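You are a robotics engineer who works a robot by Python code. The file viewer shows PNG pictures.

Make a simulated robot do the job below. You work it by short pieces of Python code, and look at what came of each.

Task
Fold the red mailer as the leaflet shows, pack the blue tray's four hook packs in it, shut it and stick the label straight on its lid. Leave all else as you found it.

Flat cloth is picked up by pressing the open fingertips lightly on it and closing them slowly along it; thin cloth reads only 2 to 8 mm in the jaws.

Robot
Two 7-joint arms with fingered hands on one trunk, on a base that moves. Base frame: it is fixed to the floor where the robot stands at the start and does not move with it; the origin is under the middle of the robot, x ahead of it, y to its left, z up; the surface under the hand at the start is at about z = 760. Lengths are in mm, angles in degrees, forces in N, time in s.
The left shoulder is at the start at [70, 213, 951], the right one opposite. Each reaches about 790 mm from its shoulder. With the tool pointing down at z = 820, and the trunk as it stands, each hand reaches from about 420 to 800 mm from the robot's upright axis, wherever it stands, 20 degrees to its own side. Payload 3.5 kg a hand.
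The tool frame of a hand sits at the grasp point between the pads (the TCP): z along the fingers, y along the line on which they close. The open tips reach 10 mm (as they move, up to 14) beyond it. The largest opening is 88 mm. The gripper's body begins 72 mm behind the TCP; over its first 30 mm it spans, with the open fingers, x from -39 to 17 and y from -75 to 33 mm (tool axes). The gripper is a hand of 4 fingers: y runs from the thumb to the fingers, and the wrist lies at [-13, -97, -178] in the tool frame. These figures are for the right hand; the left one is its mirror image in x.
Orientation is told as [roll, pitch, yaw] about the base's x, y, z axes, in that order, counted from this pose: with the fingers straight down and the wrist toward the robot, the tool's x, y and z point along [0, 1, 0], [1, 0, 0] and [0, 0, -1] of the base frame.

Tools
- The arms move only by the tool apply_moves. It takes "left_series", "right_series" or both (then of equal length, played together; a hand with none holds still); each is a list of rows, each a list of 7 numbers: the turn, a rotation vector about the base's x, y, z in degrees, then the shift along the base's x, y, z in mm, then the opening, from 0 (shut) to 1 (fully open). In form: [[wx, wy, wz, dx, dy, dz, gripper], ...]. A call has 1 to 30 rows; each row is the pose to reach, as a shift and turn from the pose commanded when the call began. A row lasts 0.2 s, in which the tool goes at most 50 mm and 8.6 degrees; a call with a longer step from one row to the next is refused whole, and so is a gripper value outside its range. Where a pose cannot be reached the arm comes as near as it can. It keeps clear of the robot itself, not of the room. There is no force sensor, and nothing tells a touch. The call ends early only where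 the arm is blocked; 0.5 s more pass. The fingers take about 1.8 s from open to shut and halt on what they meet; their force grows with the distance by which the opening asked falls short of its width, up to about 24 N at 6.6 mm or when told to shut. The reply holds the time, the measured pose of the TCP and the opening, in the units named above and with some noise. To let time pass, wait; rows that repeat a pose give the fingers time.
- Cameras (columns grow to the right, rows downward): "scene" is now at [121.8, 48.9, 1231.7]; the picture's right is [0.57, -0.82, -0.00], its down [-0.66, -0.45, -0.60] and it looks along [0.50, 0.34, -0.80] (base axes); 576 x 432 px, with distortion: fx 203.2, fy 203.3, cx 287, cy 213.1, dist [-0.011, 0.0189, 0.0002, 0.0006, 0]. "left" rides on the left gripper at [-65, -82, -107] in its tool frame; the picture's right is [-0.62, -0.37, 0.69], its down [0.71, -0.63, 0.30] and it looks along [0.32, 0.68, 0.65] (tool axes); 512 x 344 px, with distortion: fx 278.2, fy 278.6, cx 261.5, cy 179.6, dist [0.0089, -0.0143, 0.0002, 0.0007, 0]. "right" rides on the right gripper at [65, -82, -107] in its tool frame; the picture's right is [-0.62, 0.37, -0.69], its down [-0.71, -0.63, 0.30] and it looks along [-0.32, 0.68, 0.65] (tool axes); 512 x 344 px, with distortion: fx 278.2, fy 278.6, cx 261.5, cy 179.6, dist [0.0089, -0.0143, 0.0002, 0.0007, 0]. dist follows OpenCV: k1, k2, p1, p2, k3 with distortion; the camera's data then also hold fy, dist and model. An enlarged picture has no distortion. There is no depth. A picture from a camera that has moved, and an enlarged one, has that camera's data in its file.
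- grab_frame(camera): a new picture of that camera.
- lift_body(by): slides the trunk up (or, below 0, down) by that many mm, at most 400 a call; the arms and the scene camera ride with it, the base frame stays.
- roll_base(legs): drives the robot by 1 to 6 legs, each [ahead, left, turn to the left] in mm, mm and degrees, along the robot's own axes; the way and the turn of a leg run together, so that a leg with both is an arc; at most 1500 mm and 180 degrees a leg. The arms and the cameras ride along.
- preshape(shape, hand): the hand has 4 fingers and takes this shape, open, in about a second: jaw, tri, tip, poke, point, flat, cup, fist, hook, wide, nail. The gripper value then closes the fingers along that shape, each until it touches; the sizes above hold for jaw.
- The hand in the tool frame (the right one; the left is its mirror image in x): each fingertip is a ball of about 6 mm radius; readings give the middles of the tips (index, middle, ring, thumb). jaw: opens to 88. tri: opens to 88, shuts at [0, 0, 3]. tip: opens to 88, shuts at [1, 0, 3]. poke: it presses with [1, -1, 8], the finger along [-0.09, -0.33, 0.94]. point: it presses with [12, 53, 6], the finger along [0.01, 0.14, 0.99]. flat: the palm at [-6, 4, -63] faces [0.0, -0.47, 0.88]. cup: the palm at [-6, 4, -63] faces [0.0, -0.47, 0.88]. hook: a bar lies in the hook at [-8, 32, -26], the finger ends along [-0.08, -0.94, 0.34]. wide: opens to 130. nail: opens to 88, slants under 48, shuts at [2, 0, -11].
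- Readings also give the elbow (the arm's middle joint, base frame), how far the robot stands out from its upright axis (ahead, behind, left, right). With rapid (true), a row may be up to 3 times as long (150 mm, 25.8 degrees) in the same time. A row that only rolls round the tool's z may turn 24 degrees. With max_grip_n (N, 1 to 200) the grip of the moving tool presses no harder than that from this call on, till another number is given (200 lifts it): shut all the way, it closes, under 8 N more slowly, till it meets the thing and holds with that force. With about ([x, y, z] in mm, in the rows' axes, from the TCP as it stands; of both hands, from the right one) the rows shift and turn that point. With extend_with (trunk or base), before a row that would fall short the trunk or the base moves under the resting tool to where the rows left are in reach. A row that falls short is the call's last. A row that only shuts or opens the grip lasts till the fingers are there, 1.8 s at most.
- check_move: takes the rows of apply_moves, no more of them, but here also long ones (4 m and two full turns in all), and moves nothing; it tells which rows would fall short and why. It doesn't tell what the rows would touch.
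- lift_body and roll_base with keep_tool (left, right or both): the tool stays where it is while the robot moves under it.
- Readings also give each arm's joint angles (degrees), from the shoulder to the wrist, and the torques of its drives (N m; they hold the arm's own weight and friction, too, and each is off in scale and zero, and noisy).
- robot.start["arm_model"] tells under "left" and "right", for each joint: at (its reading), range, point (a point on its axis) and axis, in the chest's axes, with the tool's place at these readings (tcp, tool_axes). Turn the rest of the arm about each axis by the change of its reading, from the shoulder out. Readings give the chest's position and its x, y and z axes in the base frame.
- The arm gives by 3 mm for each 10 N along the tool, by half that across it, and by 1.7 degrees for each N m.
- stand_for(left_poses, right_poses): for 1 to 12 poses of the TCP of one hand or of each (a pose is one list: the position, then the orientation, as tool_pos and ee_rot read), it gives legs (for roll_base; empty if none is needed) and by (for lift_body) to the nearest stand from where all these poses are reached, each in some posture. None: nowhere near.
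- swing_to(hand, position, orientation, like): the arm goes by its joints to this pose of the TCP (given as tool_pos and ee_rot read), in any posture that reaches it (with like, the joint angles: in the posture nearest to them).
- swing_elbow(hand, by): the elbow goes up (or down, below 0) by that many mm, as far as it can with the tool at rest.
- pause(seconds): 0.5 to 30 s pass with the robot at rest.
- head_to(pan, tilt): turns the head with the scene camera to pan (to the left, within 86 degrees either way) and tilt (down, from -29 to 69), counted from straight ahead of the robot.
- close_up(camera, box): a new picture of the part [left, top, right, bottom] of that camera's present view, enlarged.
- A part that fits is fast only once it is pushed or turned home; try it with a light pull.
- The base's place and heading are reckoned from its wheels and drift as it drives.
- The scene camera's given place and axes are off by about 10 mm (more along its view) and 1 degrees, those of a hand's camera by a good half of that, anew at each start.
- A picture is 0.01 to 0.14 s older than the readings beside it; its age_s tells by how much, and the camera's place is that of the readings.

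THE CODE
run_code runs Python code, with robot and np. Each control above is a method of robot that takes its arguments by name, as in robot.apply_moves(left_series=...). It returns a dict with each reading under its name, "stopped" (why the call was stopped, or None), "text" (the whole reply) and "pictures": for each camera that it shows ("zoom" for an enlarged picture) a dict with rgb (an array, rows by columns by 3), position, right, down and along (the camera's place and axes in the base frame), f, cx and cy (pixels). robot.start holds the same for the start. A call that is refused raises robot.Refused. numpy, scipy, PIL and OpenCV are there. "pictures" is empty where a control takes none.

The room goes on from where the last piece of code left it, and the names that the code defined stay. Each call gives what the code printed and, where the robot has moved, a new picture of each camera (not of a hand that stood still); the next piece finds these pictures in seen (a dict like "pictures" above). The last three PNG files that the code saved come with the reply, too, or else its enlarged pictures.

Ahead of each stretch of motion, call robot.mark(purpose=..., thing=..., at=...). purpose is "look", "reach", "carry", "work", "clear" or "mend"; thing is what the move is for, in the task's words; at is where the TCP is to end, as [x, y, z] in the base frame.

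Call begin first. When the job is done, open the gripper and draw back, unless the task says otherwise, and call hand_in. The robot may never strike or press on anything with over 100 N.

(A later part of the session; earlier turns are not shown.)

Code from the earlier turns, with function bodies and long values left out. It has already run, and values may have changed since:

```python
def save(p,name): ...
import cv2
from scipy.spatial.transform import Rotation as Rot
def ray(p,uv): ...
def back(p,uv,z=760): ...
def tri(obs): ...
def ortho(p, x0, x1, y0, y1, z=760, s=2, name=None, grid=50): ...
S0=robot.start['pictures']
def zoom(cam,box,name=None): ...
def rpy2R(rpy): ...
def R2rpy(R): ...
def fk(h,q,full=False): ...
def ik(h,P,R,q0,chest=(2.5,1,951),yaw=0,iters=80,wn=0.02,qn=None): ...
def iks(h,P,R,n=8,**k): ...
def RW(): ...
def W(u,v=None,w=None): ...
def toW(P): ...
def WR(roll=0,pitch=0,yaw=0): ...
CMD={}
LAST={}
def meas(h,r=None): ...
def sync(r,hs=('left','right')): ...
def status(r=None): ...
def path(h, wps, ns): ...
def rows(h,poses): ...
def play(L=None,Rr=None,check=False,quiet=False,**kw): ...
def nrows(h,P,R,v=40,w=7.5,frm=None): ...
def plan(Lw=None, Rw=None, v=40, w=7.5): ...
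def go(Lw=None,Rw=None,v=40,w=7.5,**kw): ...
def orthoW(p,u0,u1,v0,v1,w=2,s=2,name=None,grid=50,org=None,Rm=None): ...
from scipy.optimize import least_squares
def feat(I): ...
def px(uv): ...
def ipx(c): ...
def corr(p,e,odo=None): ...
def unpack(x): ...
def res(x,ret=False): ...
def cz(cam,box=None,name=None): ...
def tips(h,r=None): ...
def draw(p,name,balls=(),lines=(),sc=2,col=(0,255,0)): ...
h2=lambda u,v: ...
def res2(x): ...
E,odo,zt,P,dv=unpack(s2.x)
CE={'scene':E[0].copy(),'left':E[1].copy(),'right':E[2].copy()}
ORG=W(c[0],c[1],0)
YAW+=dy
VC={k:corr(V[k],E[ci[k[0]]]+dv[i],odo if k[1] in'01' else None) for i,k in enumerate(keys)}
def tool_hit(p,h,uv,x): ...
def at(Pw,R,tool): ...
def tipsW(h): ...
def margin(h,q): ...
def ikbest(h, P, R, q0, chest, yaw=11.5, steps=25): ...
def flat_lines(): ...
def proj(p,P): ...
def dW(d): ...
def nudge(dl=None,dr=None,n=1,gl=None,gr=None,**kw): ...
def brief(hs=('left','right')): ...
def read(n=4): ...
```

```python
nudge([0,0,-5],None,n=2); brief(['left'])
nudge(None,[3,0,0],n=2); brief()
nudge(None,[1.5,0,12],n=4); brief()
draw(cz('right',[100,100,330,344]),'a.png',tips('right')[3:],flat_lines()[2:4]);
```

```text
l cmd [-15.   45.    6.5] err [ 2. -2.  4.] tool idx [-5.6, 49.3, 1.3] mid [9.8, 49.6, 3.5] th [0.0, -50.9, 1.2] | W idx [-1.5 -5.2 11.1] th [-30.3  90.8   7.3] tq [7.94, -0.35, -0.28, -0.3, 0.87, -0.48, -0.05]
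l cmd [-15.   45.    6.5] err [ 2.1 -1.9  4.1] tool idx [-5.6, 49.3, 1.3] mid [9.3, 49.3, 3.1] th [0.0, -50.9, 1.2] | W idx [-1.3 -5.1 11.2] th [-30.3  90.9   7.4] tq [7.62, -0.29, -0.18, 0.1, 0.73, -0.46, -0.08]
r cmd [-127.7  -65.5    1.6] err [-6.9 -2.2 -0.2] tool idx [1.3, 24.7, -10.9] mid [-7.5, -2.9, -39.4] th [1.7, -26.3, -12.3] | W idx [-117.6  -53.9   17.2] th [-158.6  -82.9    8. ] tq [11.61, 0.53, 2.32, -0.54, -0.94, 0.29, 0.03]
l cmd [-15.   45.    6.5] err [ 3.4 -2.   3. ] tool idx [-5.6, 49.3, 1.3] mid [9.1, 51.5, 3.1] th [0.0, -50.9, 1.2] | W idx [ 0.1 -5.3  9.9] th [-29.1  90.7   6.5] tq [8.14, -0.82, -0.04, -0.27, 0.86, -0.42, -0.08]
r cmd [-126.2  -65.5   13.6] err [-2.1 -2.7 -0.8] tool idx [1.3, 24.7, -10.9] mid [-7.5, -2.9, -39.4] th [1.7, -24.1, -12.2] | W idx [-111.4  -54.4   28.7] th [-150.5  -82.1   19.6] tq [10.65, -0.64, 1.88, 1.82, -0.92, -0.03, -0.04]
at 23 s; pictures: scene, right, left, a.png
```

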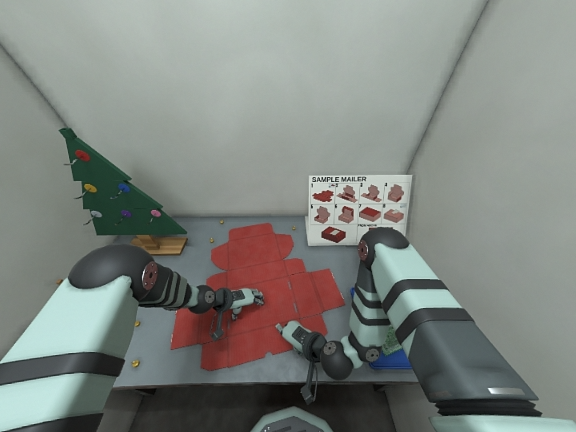

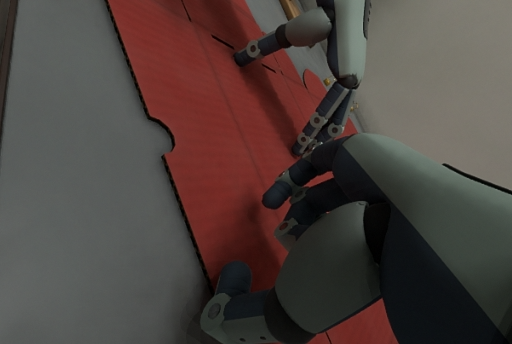

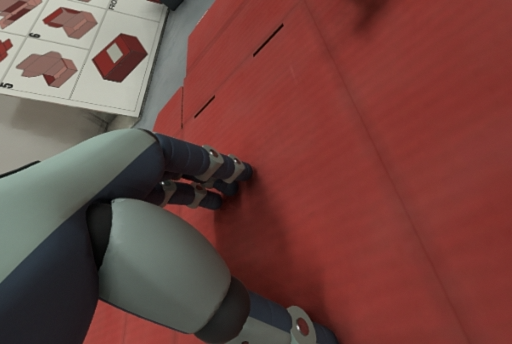

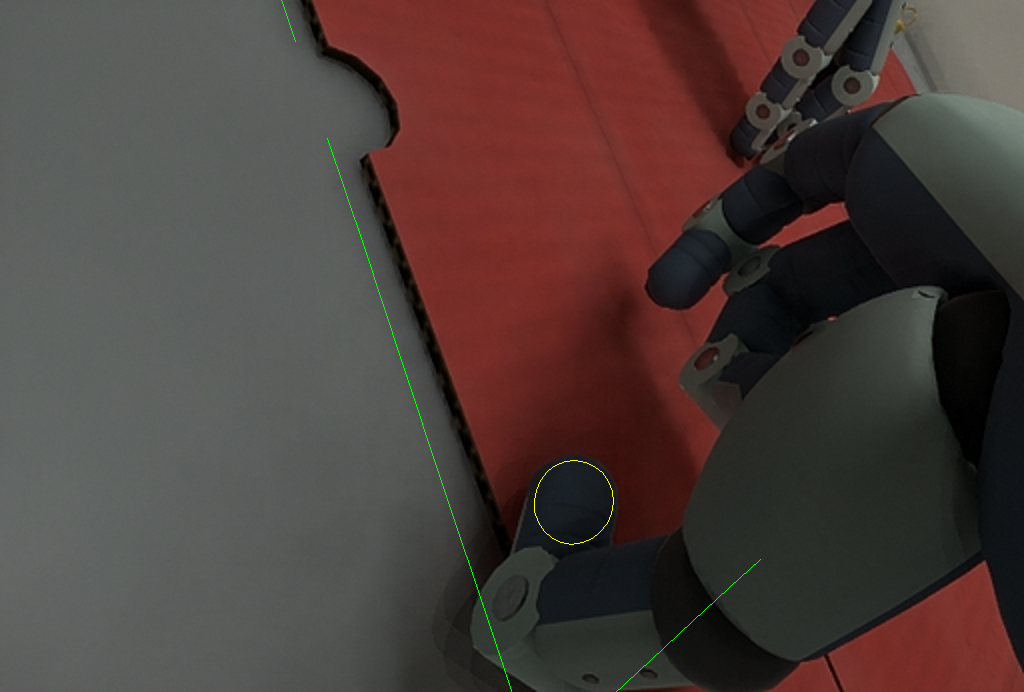

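```python
ORG0=ORG.copy(); YAW0=YAW
TB=(-200,430,-330,330)
ORG[2]=761.0; TEMPL=feat(orthoW(VC['s1'],*TB,w=3,grid=0)); ORG[2]=759.5
FPT=[(41,112),(-41,112),(41,-112),(-41,-112),(80,117),(80,-117),(-80,117),(-80,-117),(158,111),(158,-111),(282,177),(282,-177),(140,189),(140,-189),(80,193),(80,-193),(73,280),(73,-280),(-73,280),(-73,-280),(-81,193),(-81,-193),(-141,189),(-141,-189),(-152,0)]
def refit(p,use=None,apply=True,s=30,thr=0.85):
    global ORG,YAW
    O=orthoW(p,*TB,w=3,grid=0); f=feat(O); A=[];B=[]
    for j,uv in enumerate(FPT):
        if use is not None and j not in use: continue
        c=np.round(px(uv)).astype(int); h=40 if j<4 else 26
        T=TEMPL[c[1]-h:c[1]+h+1,c[0]-h:c[0]+h+1]; y0,x0=c[1]-h-s,c[0]-h-s
        if min(y0,x0)<0: continue
        m=cv2.matchTemplate(f[y0:c[1]+h+s+1,x0:c[0]+h+s+1],T,cv2.TM_CCOEFF_NORMED); _,mx,_,(bx,by)=cv2.minMaxLoc(m)
        if mx<thr or bx in(0,m.shape[1]-1) or by in(0,m.shape[0]-1): continue
        A.append(uv);B.append(ipx(np.array([x0+bx+h,y0+by+h])+(px(uv)-c)))
    A=np.array(A,float);B=np.array(B)
    f_=lambda x:((A@Rot.from_euler('z',x[2],degrees=True).as_matrix()[:2,:2].T+x[:2])-B).ravel()
    s_=least_squares(f_,[0,0,0],loss='cauchy',f_scale=0.7); print('refit',len(A),s_.x.round(2),np.abs(s_.fun).reshape(-1,2).max(1).round(1))
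    if apply: ORG=W(s_.x[0],s_.x[1],0); YAW+=s_.x[2]
    return s_.x
refit(cz('scene',[160,215,360,385]))
print(ORG,YAW)
PT=np.array([12,53,6.])
for v_,yw in((-85,40),(-90,50),(-90,60)):
    RR=WR(0,3,yw)
    print(v_,yw); go(None,[(at([-165,v_,45],RR,PT),RR,1),(at([-172,v_,2],RR,PT),RR,1)],check=True,w=6,v=20)
```

```text
refit 18 [4.77 0.4  1.36] [0.1 0.4 0.5 0.9 0.6 1.  0.6 0.8 0.3 0.2 0.7 0.9 0.7 0.7 0.5 1.  0.6 0.3]
[477.4550435 236.3019056 759.5      ] 12.74714077814933
-85 40
every row is in reach
right fingertips at the last pose, as now bent (base frame): [[318.0, 84.0, 778.0], [309.0, 58.0, 808.0], [318.0, 48.0, 815.0], [289.0, 45.0, 782.0]]
-90 50
every row is in reach
right fingertips at the last pose, as now bent (base frame): [[325.0, 79.0, 778.0], [320.0, 51.0, 808.0], [331.0, 43.0, 815.0], [302.0, 35.0, 782.0]]
-90 60
every row is in reach
right fingertips at the last pose, as now bent (base frame): [[330.0, 79.0, 778.0], [329.0, 51.0, 808.0], [342.0, 44.0, 815.0], [315.0, 32.0, 782.0]]
at 23 s; pictures: scene, 104_zoom.png
```

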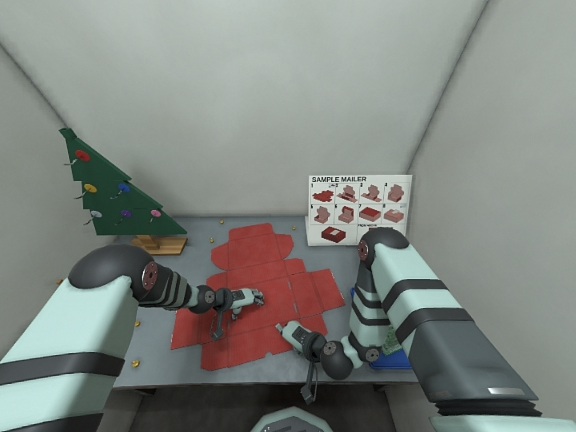

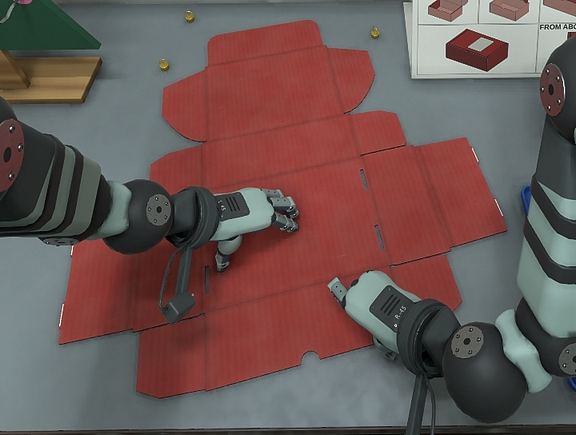

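```python
RR=WR(0,3,38)
robot.mark(purpose='mend',thing='front wall of the mailer',at=list(at([-169,-80,6],RR,PT)))
go(None,[(at([-166,-80,30],RR,PT),RR,0.45)],w=6,v=20,quiet=True)
r=robot.preshape(shape='point',hand='right'); LAST['r']=r; CMD['right'][2]=1.0; status(); print(tipsW('right'))
a=cz('right',[200,110,400,260]); draw(a,'a.png',tips('right'));
```

```text
t 27.9 stopped None chest [-0.9, 136.6, 1168.8]
left W [-16.1  43.6  10.6] rpy [  0.3  -2.  -71.4] err [ 2.6 -1.4  4.1] [-0.4 -0.4 -0.1] w 79.7 jaw 
   q [104.0, -7.7, -4.3, 91.0, -40.3, 6.7, -60.6] tq [7.18, -0.03, -0.67, 0.02, 1.1, -0.53, -0.09] 
   tips [[-5.6, 49.3, 1.3], [9.6, 50.1, 3.1], [23.1, 50.5, 0.3], [0.3, -51.4, 0.2]] elb [318.6, 380.3, 1212.1]
right W [-202.5 -125.2   36.7] rpy [ 0.2  2.8 38.1] err [-2.4 -3.4 -2.1] [ 0.3 -0.   0. ] w 0.0 point 
   q [104.9, 9.3, -3.6, 141.1, -45.2, 51.4, -81.3] tq [9.76, 0.13, 0.64, 1.94, -0.62, 0.0, 0.07] 
   tips [[10.5, 53.6, 0.0], [-8.6, -6.3, -44.0], [-21.1, -8.9, -47.1], [16.3, 27.9, -22.8]] elb [399.3, -47.9, 1214.9]
[[-166.78741873  -83.94432613   34.11826042]
 [-200.34134924 -134.6600583    80.92497209]
 [-194.55721307 -146.02021774   84.1046806 ]
 [-189.64869512  -94.57499959   58.1665623 ]]
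at 29 s; pictures: scene, right, a.png
```

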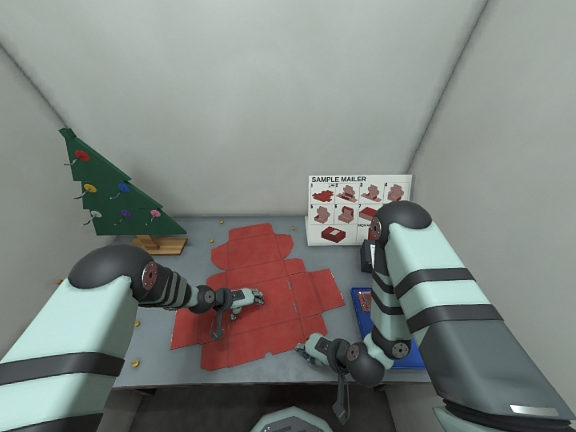

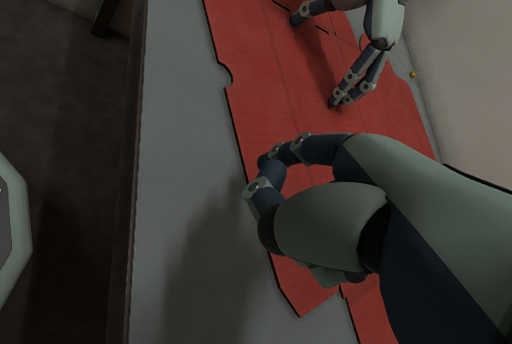

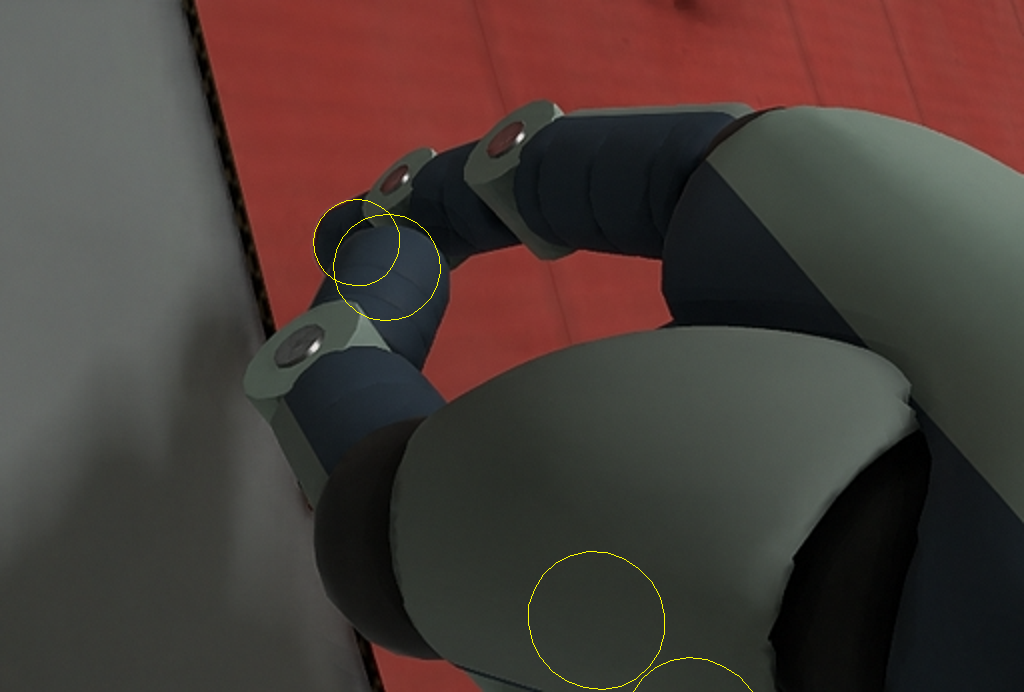

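```python
for nm,uv,xs in[('DIP',(396,180),(15,17,18)),('PIP',(507,139),(16,18,19)),('tip',(356,241),(10.5,))]:
    print(nm,[tool_hit(a,'right',h2(*uv),x) for x in xs])
```

```text
DIP [array([15. , 56.5, -9.9]), array([ 17. ,  50.8, -14.2]), array([ 18. ,  47.9, -16.4])]
PIP [array([ 16. ,  48.2, -32.7]), array([ 18. ,  42.7, -36.1]), array([ 19. ,  40. , -37.8])]
tip [array([10.5, 54.4,  0.6])]
at 29 s; pictures: none, as the robot has not moved
```

```python
PI=np.array([10.5,53.6,0.]); RR=WR(0,6,38)
go(None,[(at([-169,-78,16],RR,PI),RR,1),(at([-169,-78,7],RR,PI),RR,1)],v=[12,5],quiet=True); brief(['right'])
nudge(None,[0,0,-2]); brief(['right'])
draw(cz('right',[200,110,340,220]),'a.png',tips('right')[:1],flat_lines()[2:4]);
```

```text
r cmd [-204.5 -119.1   12.6] err [-2.8 -3.1 -2.4] tool idx [10.8, 52.1, -0.2] mid [-8.5, -5.9, -48.0] th [14.4, 25.6, -22.5] | W idx [-173.1  -81.8    5.1] th [-194.3  -93.7   30. ] tq [8.94, 0.67, 0.38, 1.47, -0.54, 0.07, 0.0]
r cmd [-204.5 -119.1   10.6] err [-2.3 -2.7 -0.4] tool idx [10.9, 52.7, 0.4] mid [-8.5, -5.9, -48.0] th [14.4, 25.6, -22.5] | W idx [-172.3  -80.8    4.7] th [-194.   -93.3   30.1] tq [8.39, 0.42, 0.28, 0.29, -0.41, -0.01, -0.04]
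at 34 s; pictures: scene, right, a.png
```

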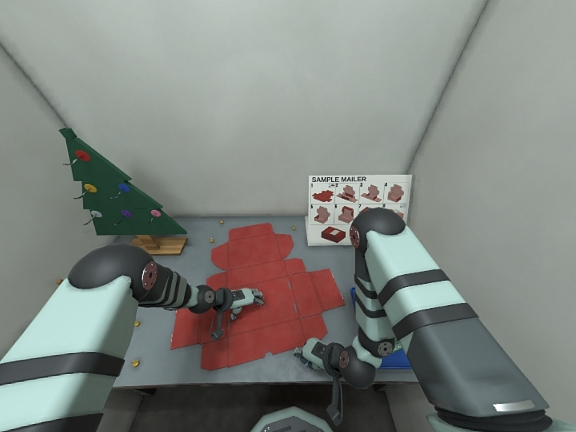

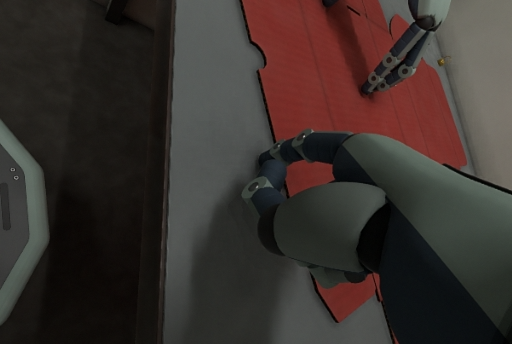

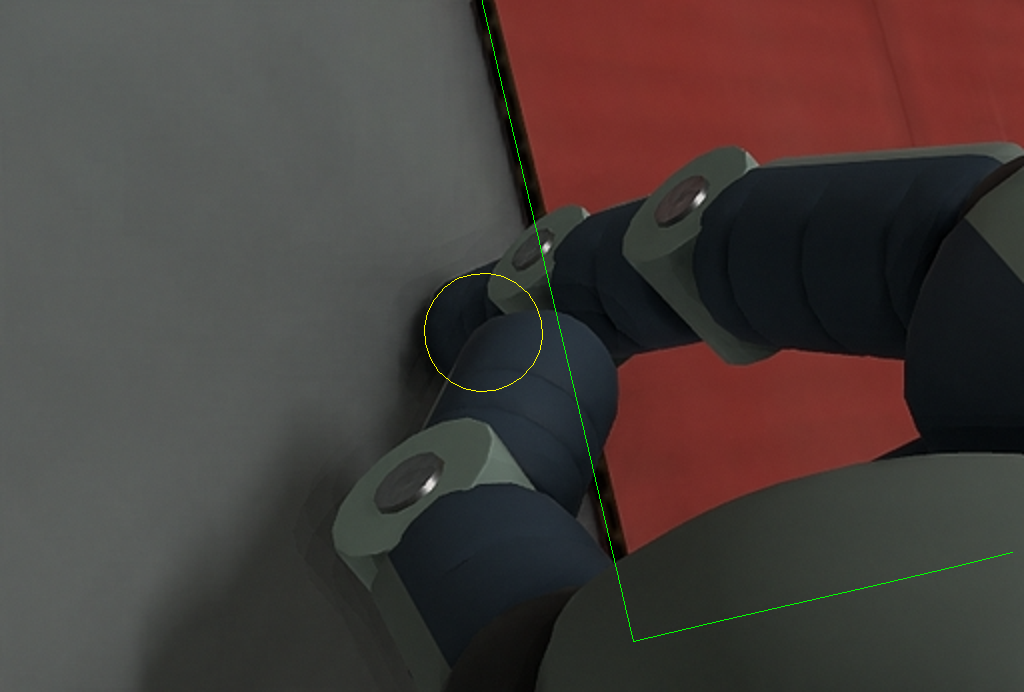

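```python
robot.mark(purpose='work',thing='front wall of the mailer',at=list(CMD['right'][0]+dW([12,0,12])))
nudge(None,[11,1,0.5],n=3); brief()
draw(cz('right',[200,110,340,220]),'a.png',tips('right')[:1],flat_lines()[2:4]);
nudge(None,[1.5,0,12],n=4); brief()
draw(cz('right',[200,110,340,220]),'b.png',tips('right')[:1],flat_lines()[2:4]);
```

```text
l cmd [-18.7  45.1   6.5] err [ 2.5 -1.1  4.2] tool idx [-5.6, 49.3, 1.3] mid [8.7, 49.6, 3.5] th [0.3, -49.4, 1.2] | W idx [-6.  -4.6 11.1] th [-31.6  90.9   7.8] tq [7.35, -0.87, -0.64, -0.01, 1.09, -0.4, -0.06]
r cmd [-193.5 -118.1   11.1] err [-4.7 -0.7 -0.2] tool idx [11.2, 51.5, 0.3] mid [-8.5, -5.9, -48.0] th [14.4, 25.6, -22.5] | W idx [-164.9  -78.3    5.5] th [-185.4  -90.3   30.7] tq [10.28, 0.0, 0.61, 0.6, -0.37, 0.29, 0.08]
l cmd [-18.7  45.1   6.5] err [ 2.6 -1.1  4.1] tool idx [-5.6, 49.3, 1.3] mid [8.7, 49.6, 3.5] th [0.3, -49.4, 1.2] | W idx [-5.9 -4.6 10.9] th [-31.5  90.8   7.8] tq [7.83, -0.68, -0.72, 0.37, 1.11, -0.41, -0.07]
r cmd [-192.  -118.1   23.1] err [-2.3 -3.1 -2.1] tool idx [10.3, 54.5, -0.9] mid [-8.5, -5.9, -48.0] th [14.4, 25.6, -22.5] | W idx [-158.1  -79.6   16.2] th [-181.5  -92.6   40.7] tq [9.47, 0.5, 0.39, 1.58, -0.65, 0.27, 0.01]
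at 40 s; pictures: scene, right, a.png, b.png
```

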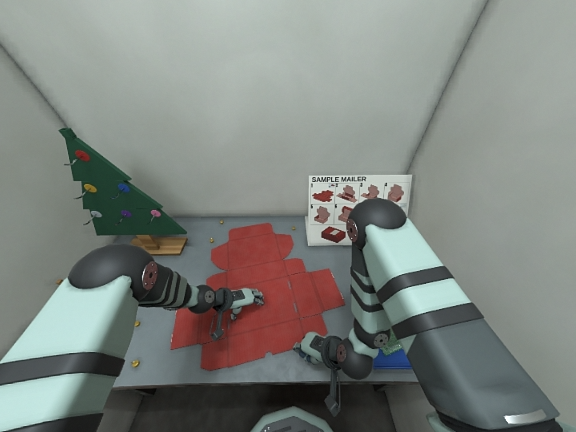

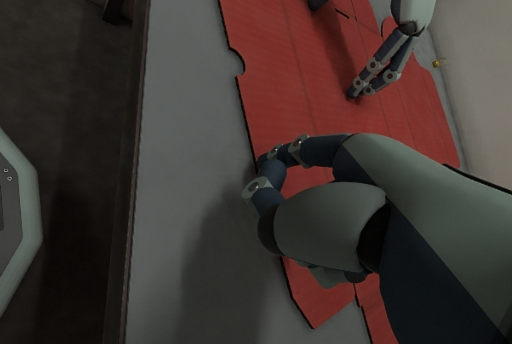

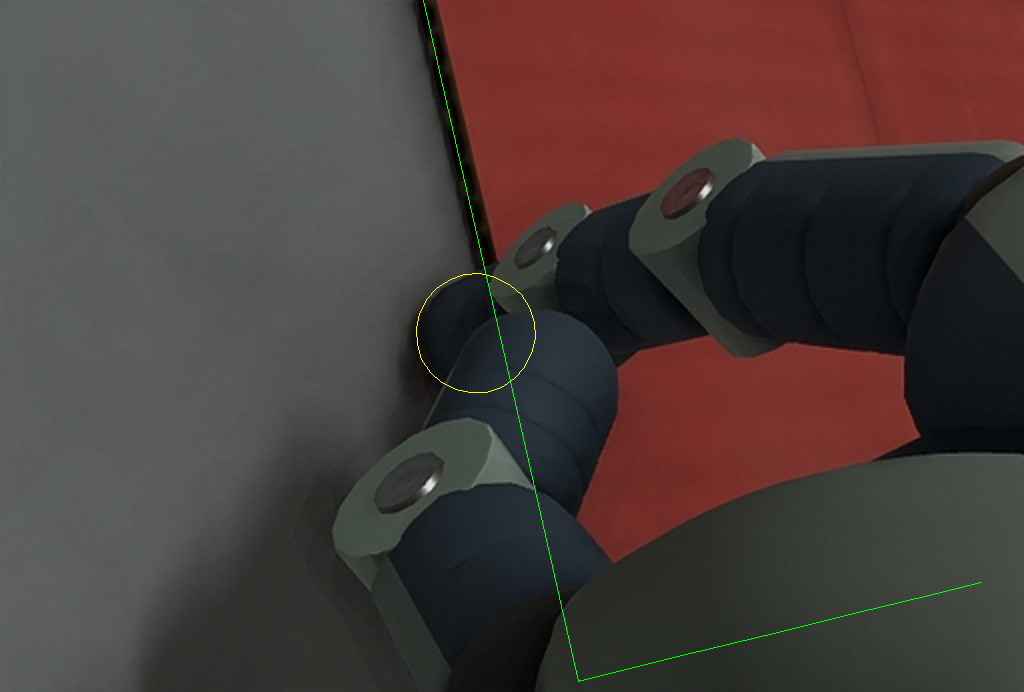

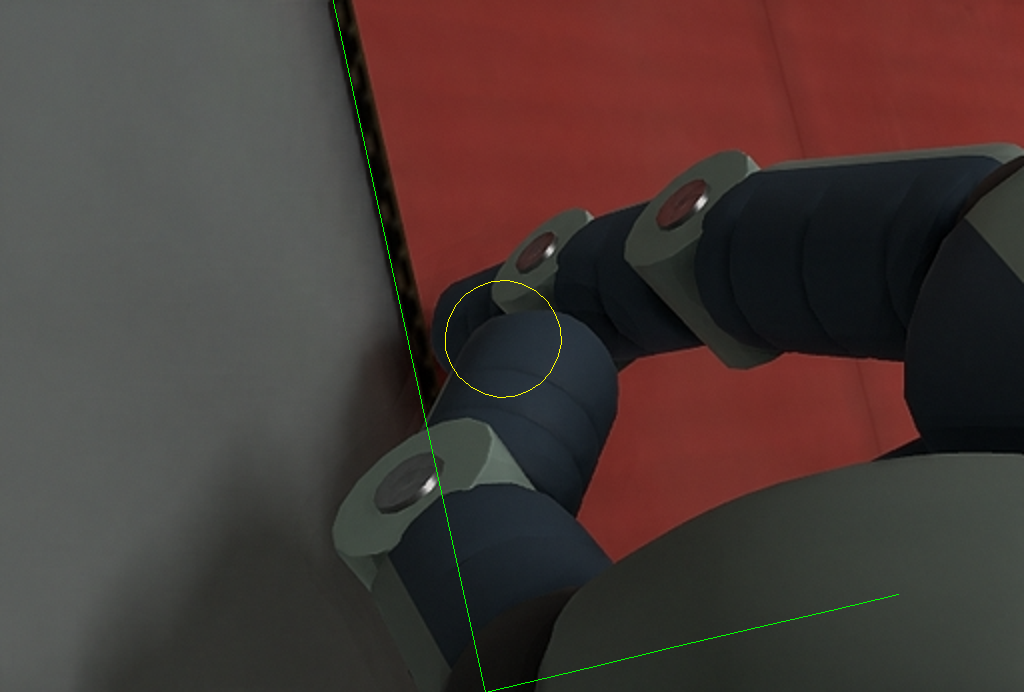

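```python
refit(cz('scene',[160,215,360,385])); print(ORG,YAW)
p=cz('scene',[0,150,440,432])
ortho(p,200,900,-450,950,z=759.5,s=1,name='a.png',grid=100)
q=corr(S0['scene'],CE['scene'],odo); ortho(q,200,800,-450,100,z=765,s=1.6,name='b.png',grid=50)
ortho(cz('right'),200,400,-50,350,z=759.5,s=2.5,name='c.png',grid=50);
```

```text
refit 19 [0.06 0.   0.08] [0.2 0.7 0.4 0.2 0.8 0.7 0.7 0.7 0.8 0.7 0.6 0.6 1.1 0.4 0.6 0.4 0.7 0.8
 0.2]
[477.5122759  236.31729644 759.5       ] 12.822668941720817
at 44 s; pictures: a.png, b.png, c.png
```

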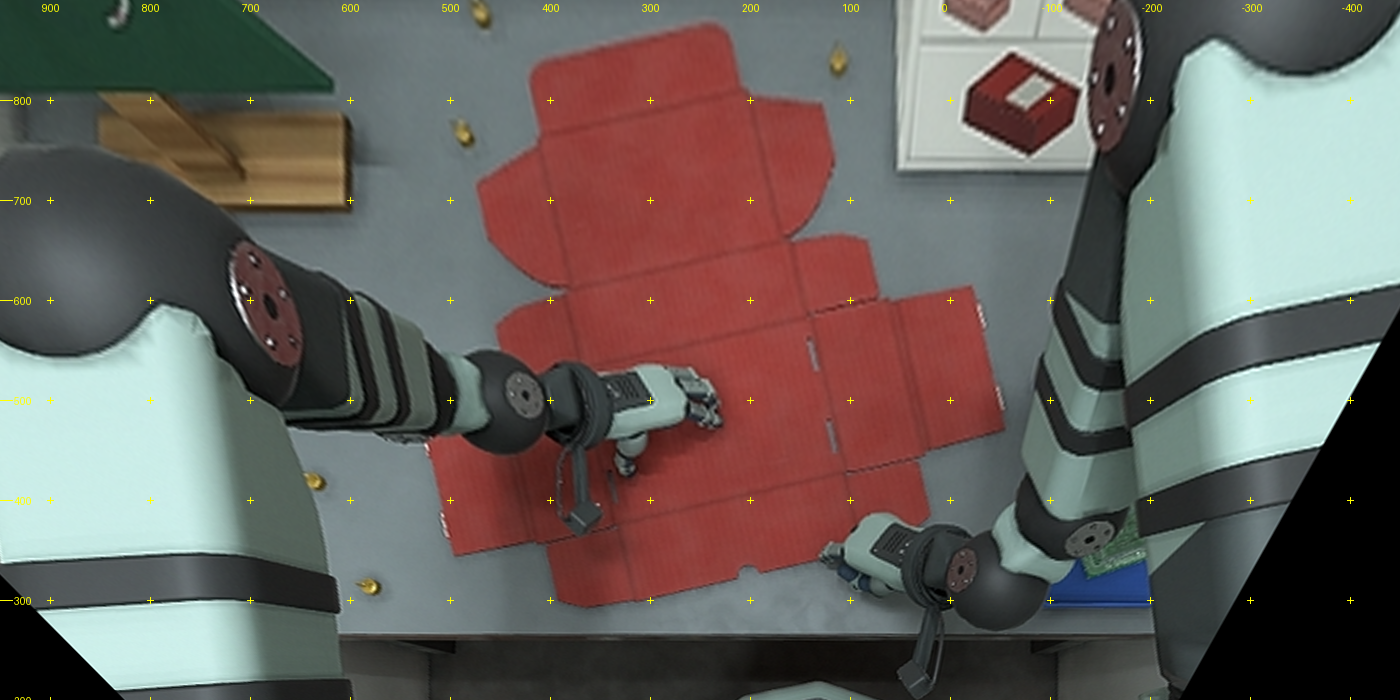

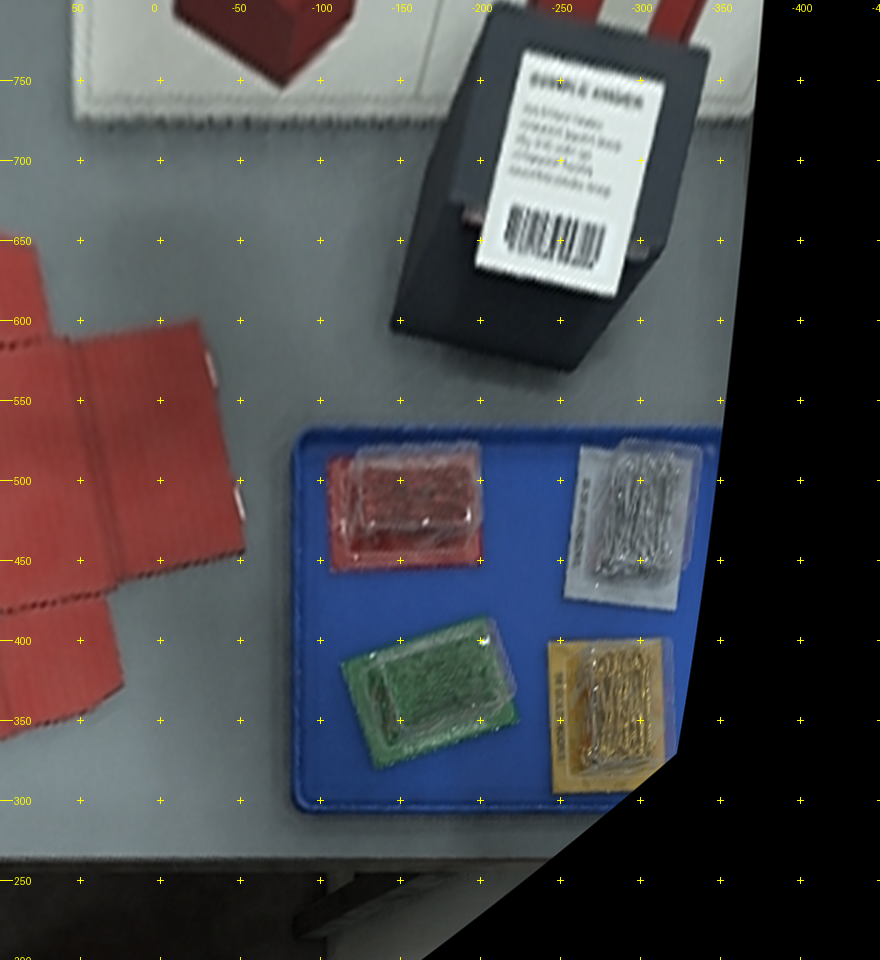

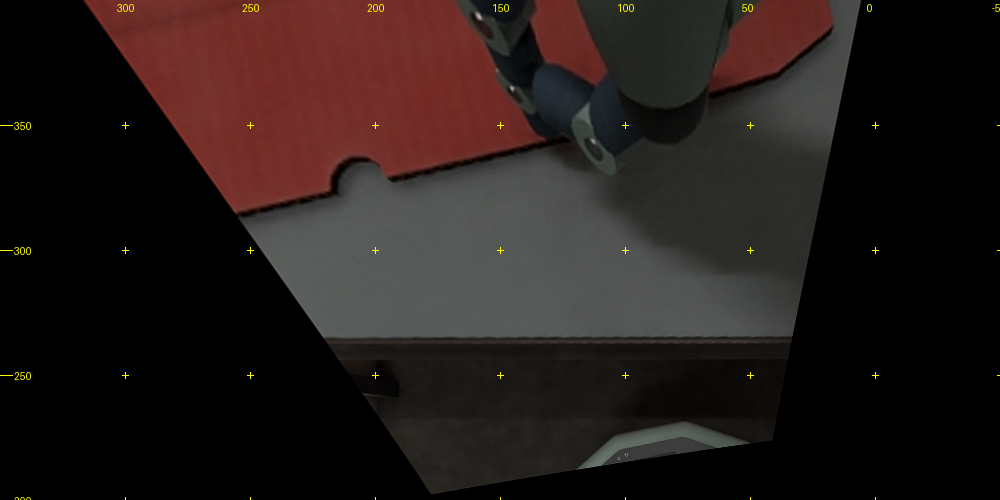

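```python
def T2(x,y,a):
    c,s=np.cos(np.radians(a)),np.sin(np.radians(a)); return np.array([[c,-s,x],[s,c,y],[0,0,1]])
def leg_to(Tn):
    x,y,a=LAST['r']['robot x, y, heading']; D=np.linalg.inv(T2(x,y,a))@Tn
    th=np.arctan2(D[1,0],D[0,0])
    Vm=np.eye(2) if abs(th)<1e-6 else np.array([[np.sin(th),-(1-np.cos(th))],[1-np.cos(th),np.sin(th)]])/th
    d=np.linalg.solve(Vm,D[:2,2]); return [float(d[0]),float(d[1]),float(np.degrees(th))]
def roll(leg,keep=None):
    b0=LAST['r']['robot x, y, heading']
    r=robot.roll_base(legs=[leg],**({'keep_tool':keep} if keep else {})); LAST['r']=r
    b1=r['robot x, y, heading']; D=T2(*b1)@np.linalg.inv(T2(*b0)); Rz=np.eye(3); Rz[:2,:2]=D[:2,:2]
    for h in('left','right'):
        if keep in(h,'both'): continue
        CMD[h][0]=Rz@CMD[h][0]+np.array([D[0,2],D[1,2],0]); CMD[h][1]=Rz@CMD[h][1]
    print('base',b1,'stopped',r['stopped']); return D
robot.mark(purpose='clear',thing='front wall of the mailer',at=list(CMD['right'][0]+dW([20,0,55])))
go(None,[(CMD['right'][0]+dW([20,0,55]),WR(0,-10,30),1)],quiet=True)
r=robot.preshape(shape='jaw',hand='right'); LAST['r']=r
Tn=T2(320,240,0)@np.linalg.inv(T2(ORG[0],ORG[1],YAW))@T2(*r['robot x, y, heading']); leg=leg_to(Tn); print(leg,Tn[:2,2])
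robot.mark(purpose='work',thing='red mailer',at=[304,284,770])
D=roll(leg)
o=D@np.array([ORG[0],ORG[1],1]); ORG[:2]=o[:2]; YAW+=np.degrees(np.arctan2(D[1,0],D[0,0]))
status(); refit(cz('scene',[160,215,360,385])); print(ORG,YAW)
```

```text
[-156.70208777084497, 127.51500814275424, -12.822668941720817] [-170.64558188  252.17747166]
base [-174.7, 256.3, -1.1] stopped None
t 49.6 stopped None chest [-174.0, 253.9, 1172.7]
left W [-16.3  41.9  11.9] rpy [  0.3  -1.8 -72.1] err [ 2.4 -3.1  5.4] [-0.2 -0.4 -0.7] w 77.4 jaw 
   q [103.4, -7.7, -4.4, 90.3, -40.2, 6.3, -60.8] tq [7.49, -0.75, -0.17, -0.63, 0.9, -0.1, 0.06] 
   tips [[-5.6, 49.3, 1.3], [8.3, 49.3, 2.7], [23.1, 50.5, 0.3], [-1.8, -47.7, -0.1]] elb [190.7, 419.9, 1212.9]
right W [-179.7 -120.9   62.2] rpy [-0.1 -6.  31.9] err [ -7.4  -3.1 -15.9] [-2.1  3.4  1.9] w 84.3 jaw 
   q [97.9, 18.1, -3.2, 143.1, -69.6, 54.6, -107.8] tq [9.48, -0.79, 0.88, 2.21, -0.71, -0.21, 0.1] 
   tips [[5.9, 49.3, 1.5], [-9.0, 50.1, 4.2], [-23.3, 51.2, -0.4], [0.0, -50.2, 0.6]] elb [169.0, -57.1, 1182.7]
refit 2 [33.08  1.13  7.21] [0.3 1.9]
[349.06403841 247.28296989 759.5       ] 7.434210075473427
at 51 s; pictures: scene, right, left, 128_zoom.png
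```

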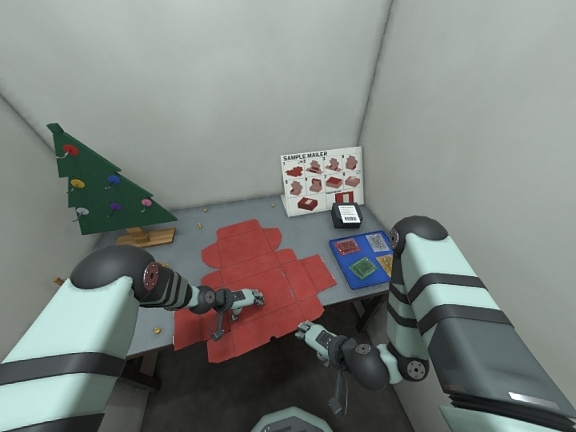

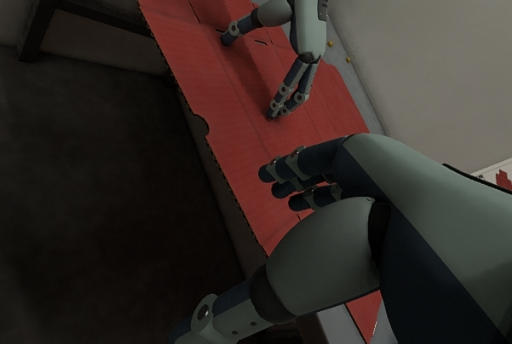

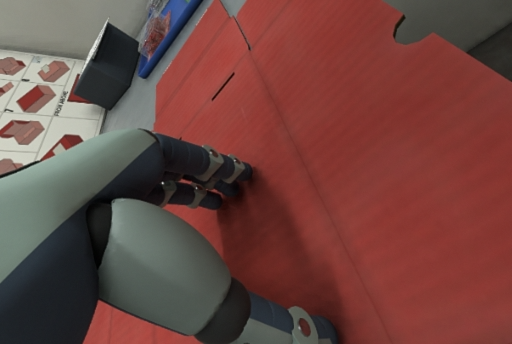

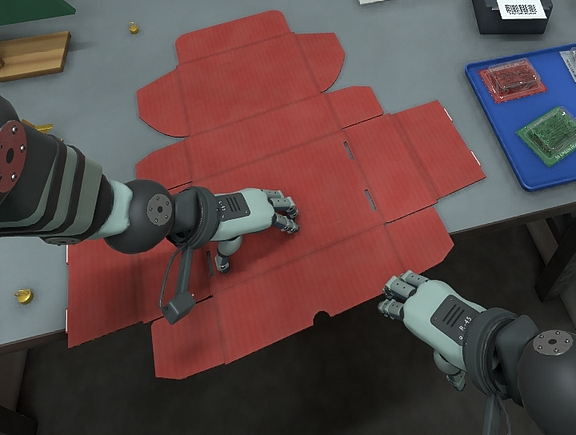

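```python
p=cz('scene',[160,205,360,385]); refit(p); refit(p); print(ORG,YAW)
def flat_lines():
    h=[(-79,0),(-79,117.5),(79,117.5),(79,0)]
    L=[h,[(-79,114.5),(-158,114.5),(-158,10)],[(-82,114.5),(-82,189.5),(-141,189.5),(-153,164),(-156,114.5)],[(79,114.5),(158,114.5),(158,0)],[(82,114.5),(82,189.5),(140,189.5),(153,164),(156,114.5)],[(-80,117.5),(-80,197),(80,197),(80,117.5)],[(-76,197),(-73,280.5),(73,280.5),(76,197)],[(25,109),(58,109),(58,114),(25,114),(25,109)],[(-25,109),(-58,109),(-58,114),(-25,114),(-25,109)]]
    return [[W(u,s*v,3) for u,v in l] for l in L for s in(1,-1)]
EDGE=[[[265,-400,759.5],[265,900,759.5]]]
draw(p,'a.png',np.r_[tips('left'),tips('right')],flat_lines()+EDGE)
print(tipsW('left').round(1),toW([265,100,760]),toW([265,400,760]))
```

```text
refit 19 [ 4.75 -1.12  1.17] [0.2 0.5 0.5 0.2 1.4 1.  1.4 1.2 1.1 0.8 0.3 0.9 2.2 0.5 1.8 0.3 2.  2.
 1.8]
refit 19 [-0.    0.16  0.02] [0.2 0.5 0.3 0.4 0.8 0.5 1.1 1.4 1.1 0.7 0.2 1.2 1.9 0.6 1.9 0.1 1.9 2.1
 1.5]
[353.89163299 246.93832532 759.5       ] 8.619738912941687
[[-45.   -0.9  12.1]
 [-31.3   1.3  10.8]
 [-16.5   2.7  13.3]
 [-57.3  95.4  10.5]] [-109.9101088  -131.95590872    0.5       ] [-64.94731779 164.65553311   0.5       ]
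at 53 s; pictures: a.png
```

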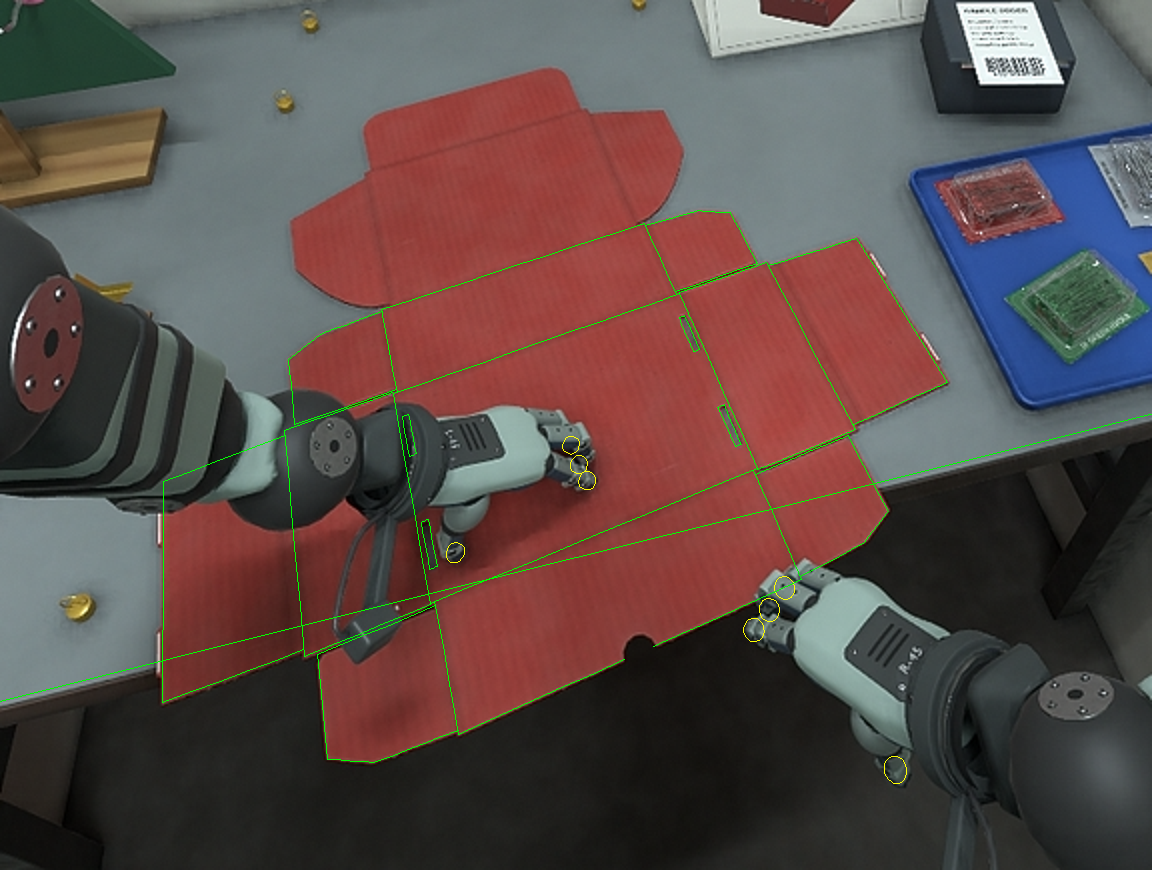

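```python
sync(LAST['r'],['right'])
THJ=np.array([0,-49.7,0.9])
def front_pose(th,v=-65,s=16,yaw=None):
    t=np.radians(th); E=np.array([-79-79*np.cos(t),v,3+79*np.sin(t)])+3*np.array([-np.sin(t),0,-np.cos(t)])
    ph=min(0,-45+th*0.5); yw=np.interp(th,[0,70],[25,5]) if yaw is None else yaw
    R=RW()@Rot.from_euler('y',ph,degrees=True).as_matrix()@rpy2R([0,0,yw])
    if th>90: E=E+s*np.tan(np.radians(th-90))*np.array([-1,0,0])
    return (W(E)+R@np.array([0,-6.5,s])-R@THJ,R,1)
RL=WR(0,-1.5,-82)
Lw=[(CMD['left'][0]+dW([5,0,14]),None,1),(W(8,48,22),RL,1),(W(8,48,6.5),RL,1)]
P0,R0p,_=front_pose(-6)
Rw=[(P0+dW([-45,0,25]),R0p,1),(P0+dW([-30,0,0]),R0p,1),(P0,R0p,1)]
go(Lw,Rw,check=True)
go(None,Rw+[front_pose(t) for t in range(0,111,10)],check=True);
```

```text
every row is in reach
left fingertips at the last pose, as now bent (base frame): [[367.0, 244.0, 770.0], [381.0, 247.0, 769.0], [394.0, 251.0, 772.0], [345.0, 338.0, 768.0]]
right fingertips at the last pose, as now bent (base frame): [[267.0, 213.0, 800.0], [275.0, 200.0, 804.0], [279.0, 189.0, 812.0], [216.0, 157.0, 736.0]]
every row is in reach
right fingertips at the last pose, as now bent (base frame): [[391.0, 201.0, 821.0], [396.0, 186.0, 819.0], [400.0, 173.0, 823.0], [297.0, 172.0, 822.0]]
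at 55 s; pictures: scene
```

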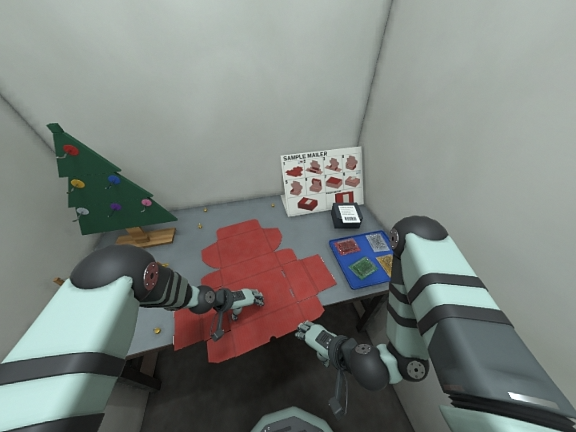

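```python
_play=play
def play(L=None,Rr=None,**kw):
    r=_play(L,Rr,**kw)
    if not kw.get('check'):
        first=r['text'].split('\nt:')[0]
        if not r['text'].startswith('t:'): print('NOTE',first)
        ex=[l for l in r['text'].split('\n') if 'short' in l or 'block' in l]
        if ex: print('NOTE',ex)
    return r
robot.mark(purpose='reach',thing='front wall of the mailer',at=list(P0))
go(Lw,Rw,v=[30,25,10],quiet=True); brief()
draw(cz('right'),'a.png',tips('right'),flat_lines());
```

```text
l cmd [ 8.  48.   6.5] err [ 3.1 -4.4  5.8] tool idx [-5.6, 49.3, 1.3] mid [9.6, 49.8, 2.9] th [0.2, -50.9, 1.0] | W idx [11.9 -6.  12.4] th [ 4.7 94.   9.8] tq [14.44, -0.22, 0.3, -2.86, -0.36, 0.02, 0.06]
r cmd [-119.8  -46.7   10.8] err [ 0.2 -0.9 -1.1] tool idx [5.9, 49.3, 1.5] mid [-9.0, 50.1, 4.2] th [0.0, -50.2, 0.6] | W idx [-90.1 -21.8  40.2] th [-149.7  -68.6  -24.6] tq [6.1, 1.94, 2.55, 3.5, -0.76, -0.68, 0.09]
at 59 s; pictures: scene, right, left, a.png
```

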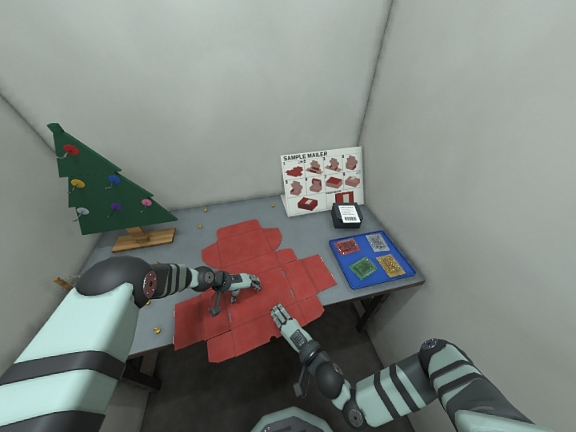

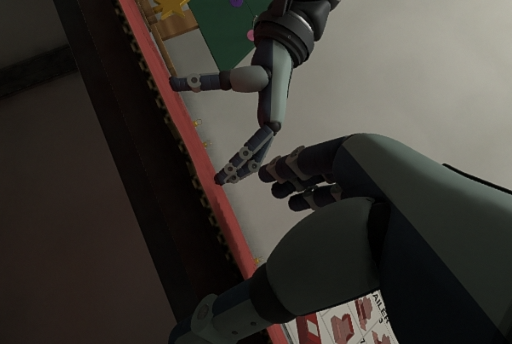

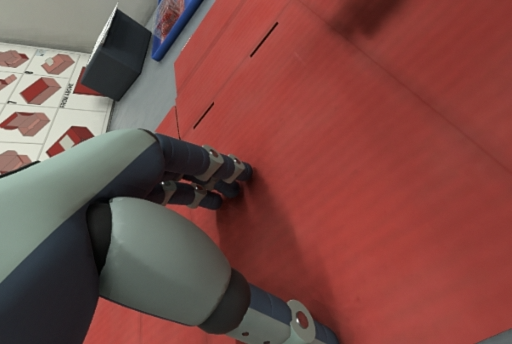

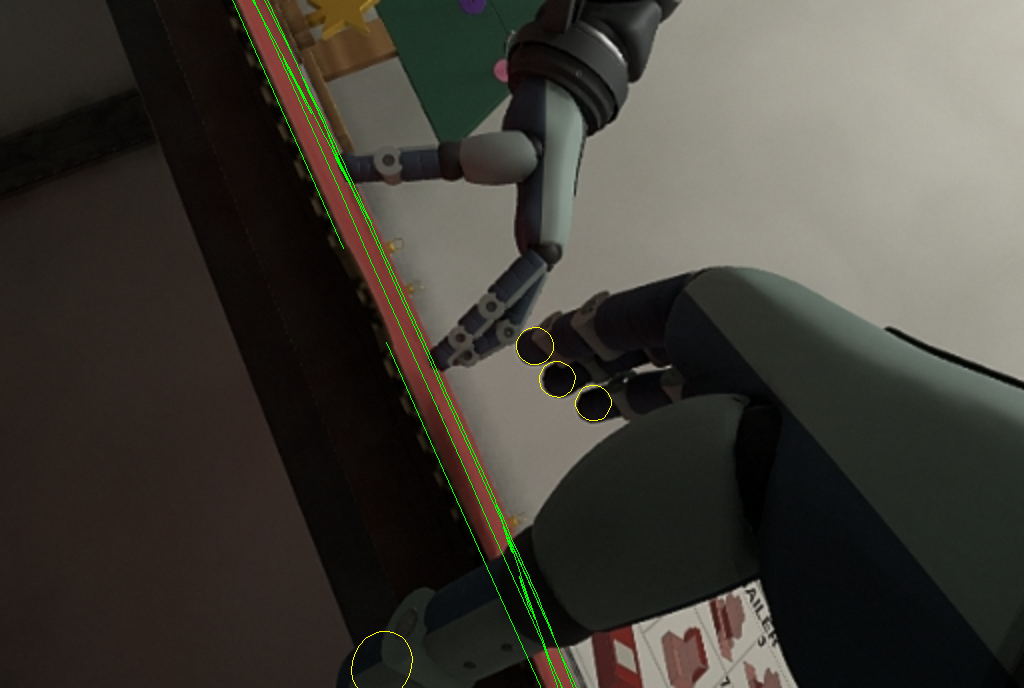

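```python
robot.mark(purpose='work',thing='front wall of the mailer',at=list(front_pose(110)[0]))
ths=list(range(0,61,6))
Rr=[front_pose(t) for t in ths]
L=[(CMD['left'][0]+dW([0,0,-3.5]),CMD['left'][1],1)]*len(Rr)
play(L,Rr,quiet=True); brief()
```

```text
l cmd [ 8. 48.  3.] err [ 4.5 -4.3  7.8] tool idx [-5.6, 49.3, 1.3] mid [9.3, 50.4, 3.4] th [0.8, -49.4, 0.9] | W idx [13.2 -5.9 10.9] th [ 7.  92.7  8.4] tq [11.59, -0.82, 0.06, -1.28, 0.0, -0.37, 0.05]
r cmd [-75.9 -59.1  66.4] err [-0.3  0.5 -0.3] tool idx [5.9, 49.3, 1.5] mid [-9.0, 50.1, 4.2] th [0.0, -50.2, 0.6] | W idx [-29.3 -46.4  77.1] th [-124.1  -65.1   52.6] tq [8.48, 2.38, 5.59, 2.65, -0.73, -0.24, 0.1]
at 62 s; pictures: scene, right, left
```

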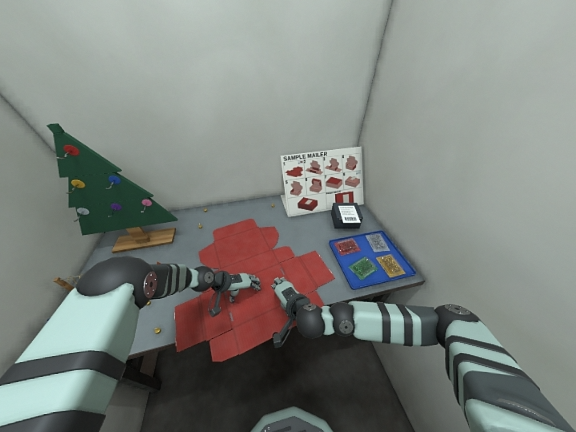

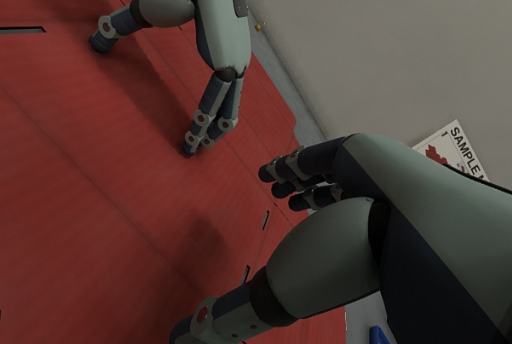

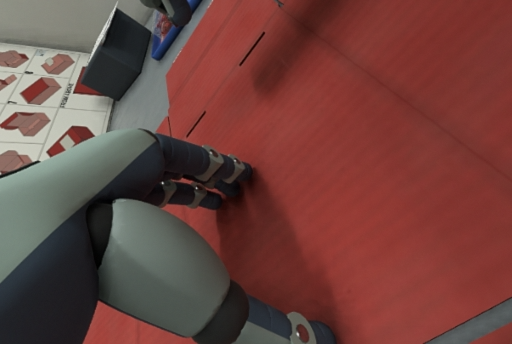

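```python
p=cz('scene',[160,205,360,385]); x=refit(p,s=60); refit(p); print(ORG,YAW)
draw(p,'a.png',np.r_[tips('left'),tips('right')],flat_lines()+EDGE)
draw(cz('left'),'b.png',tips('right'),flat_lines());draw(cz('right'),'c.png',tips('left'),flat_lines());
print(tipsW('left').round(1),tipsW('right').round(1))
```

```text
refit 19 [ 7.78 -2.41  2.94] [0.7 0.2 0.4 6.4 0.7 1.2 1.3 1.  1.6 0.4 0.7 1.2 2.  0.7 1.8 0.7 1.9 0.8
 2.5]
refit 19 [-0.27 -0.15  0.09] [0.7 0.1 0.1 4.9 0.6 1.  1.  0.6 1.5 0.  1.  1.  1.8 0.6 2.3 0.5 1.9 1.5
 1.7]
[361.70610707 245.52501284 759.5       ] 11.646903310993771
[[ 5.5 -3.7 10.9]
 [20.5 -3.7  9. ]
 [34.2 -2.7 12.2]
 [ 4.6 95.2  8.4]] [[ -39.   -41.8   77.1]
 [ -36.5  -56.6   75.2]
 [ -35.6  -70.7   80.4]
 [-134.7  -55.5   52.6]]
at 67 s; pictures: a.png, b.png, c.png
```

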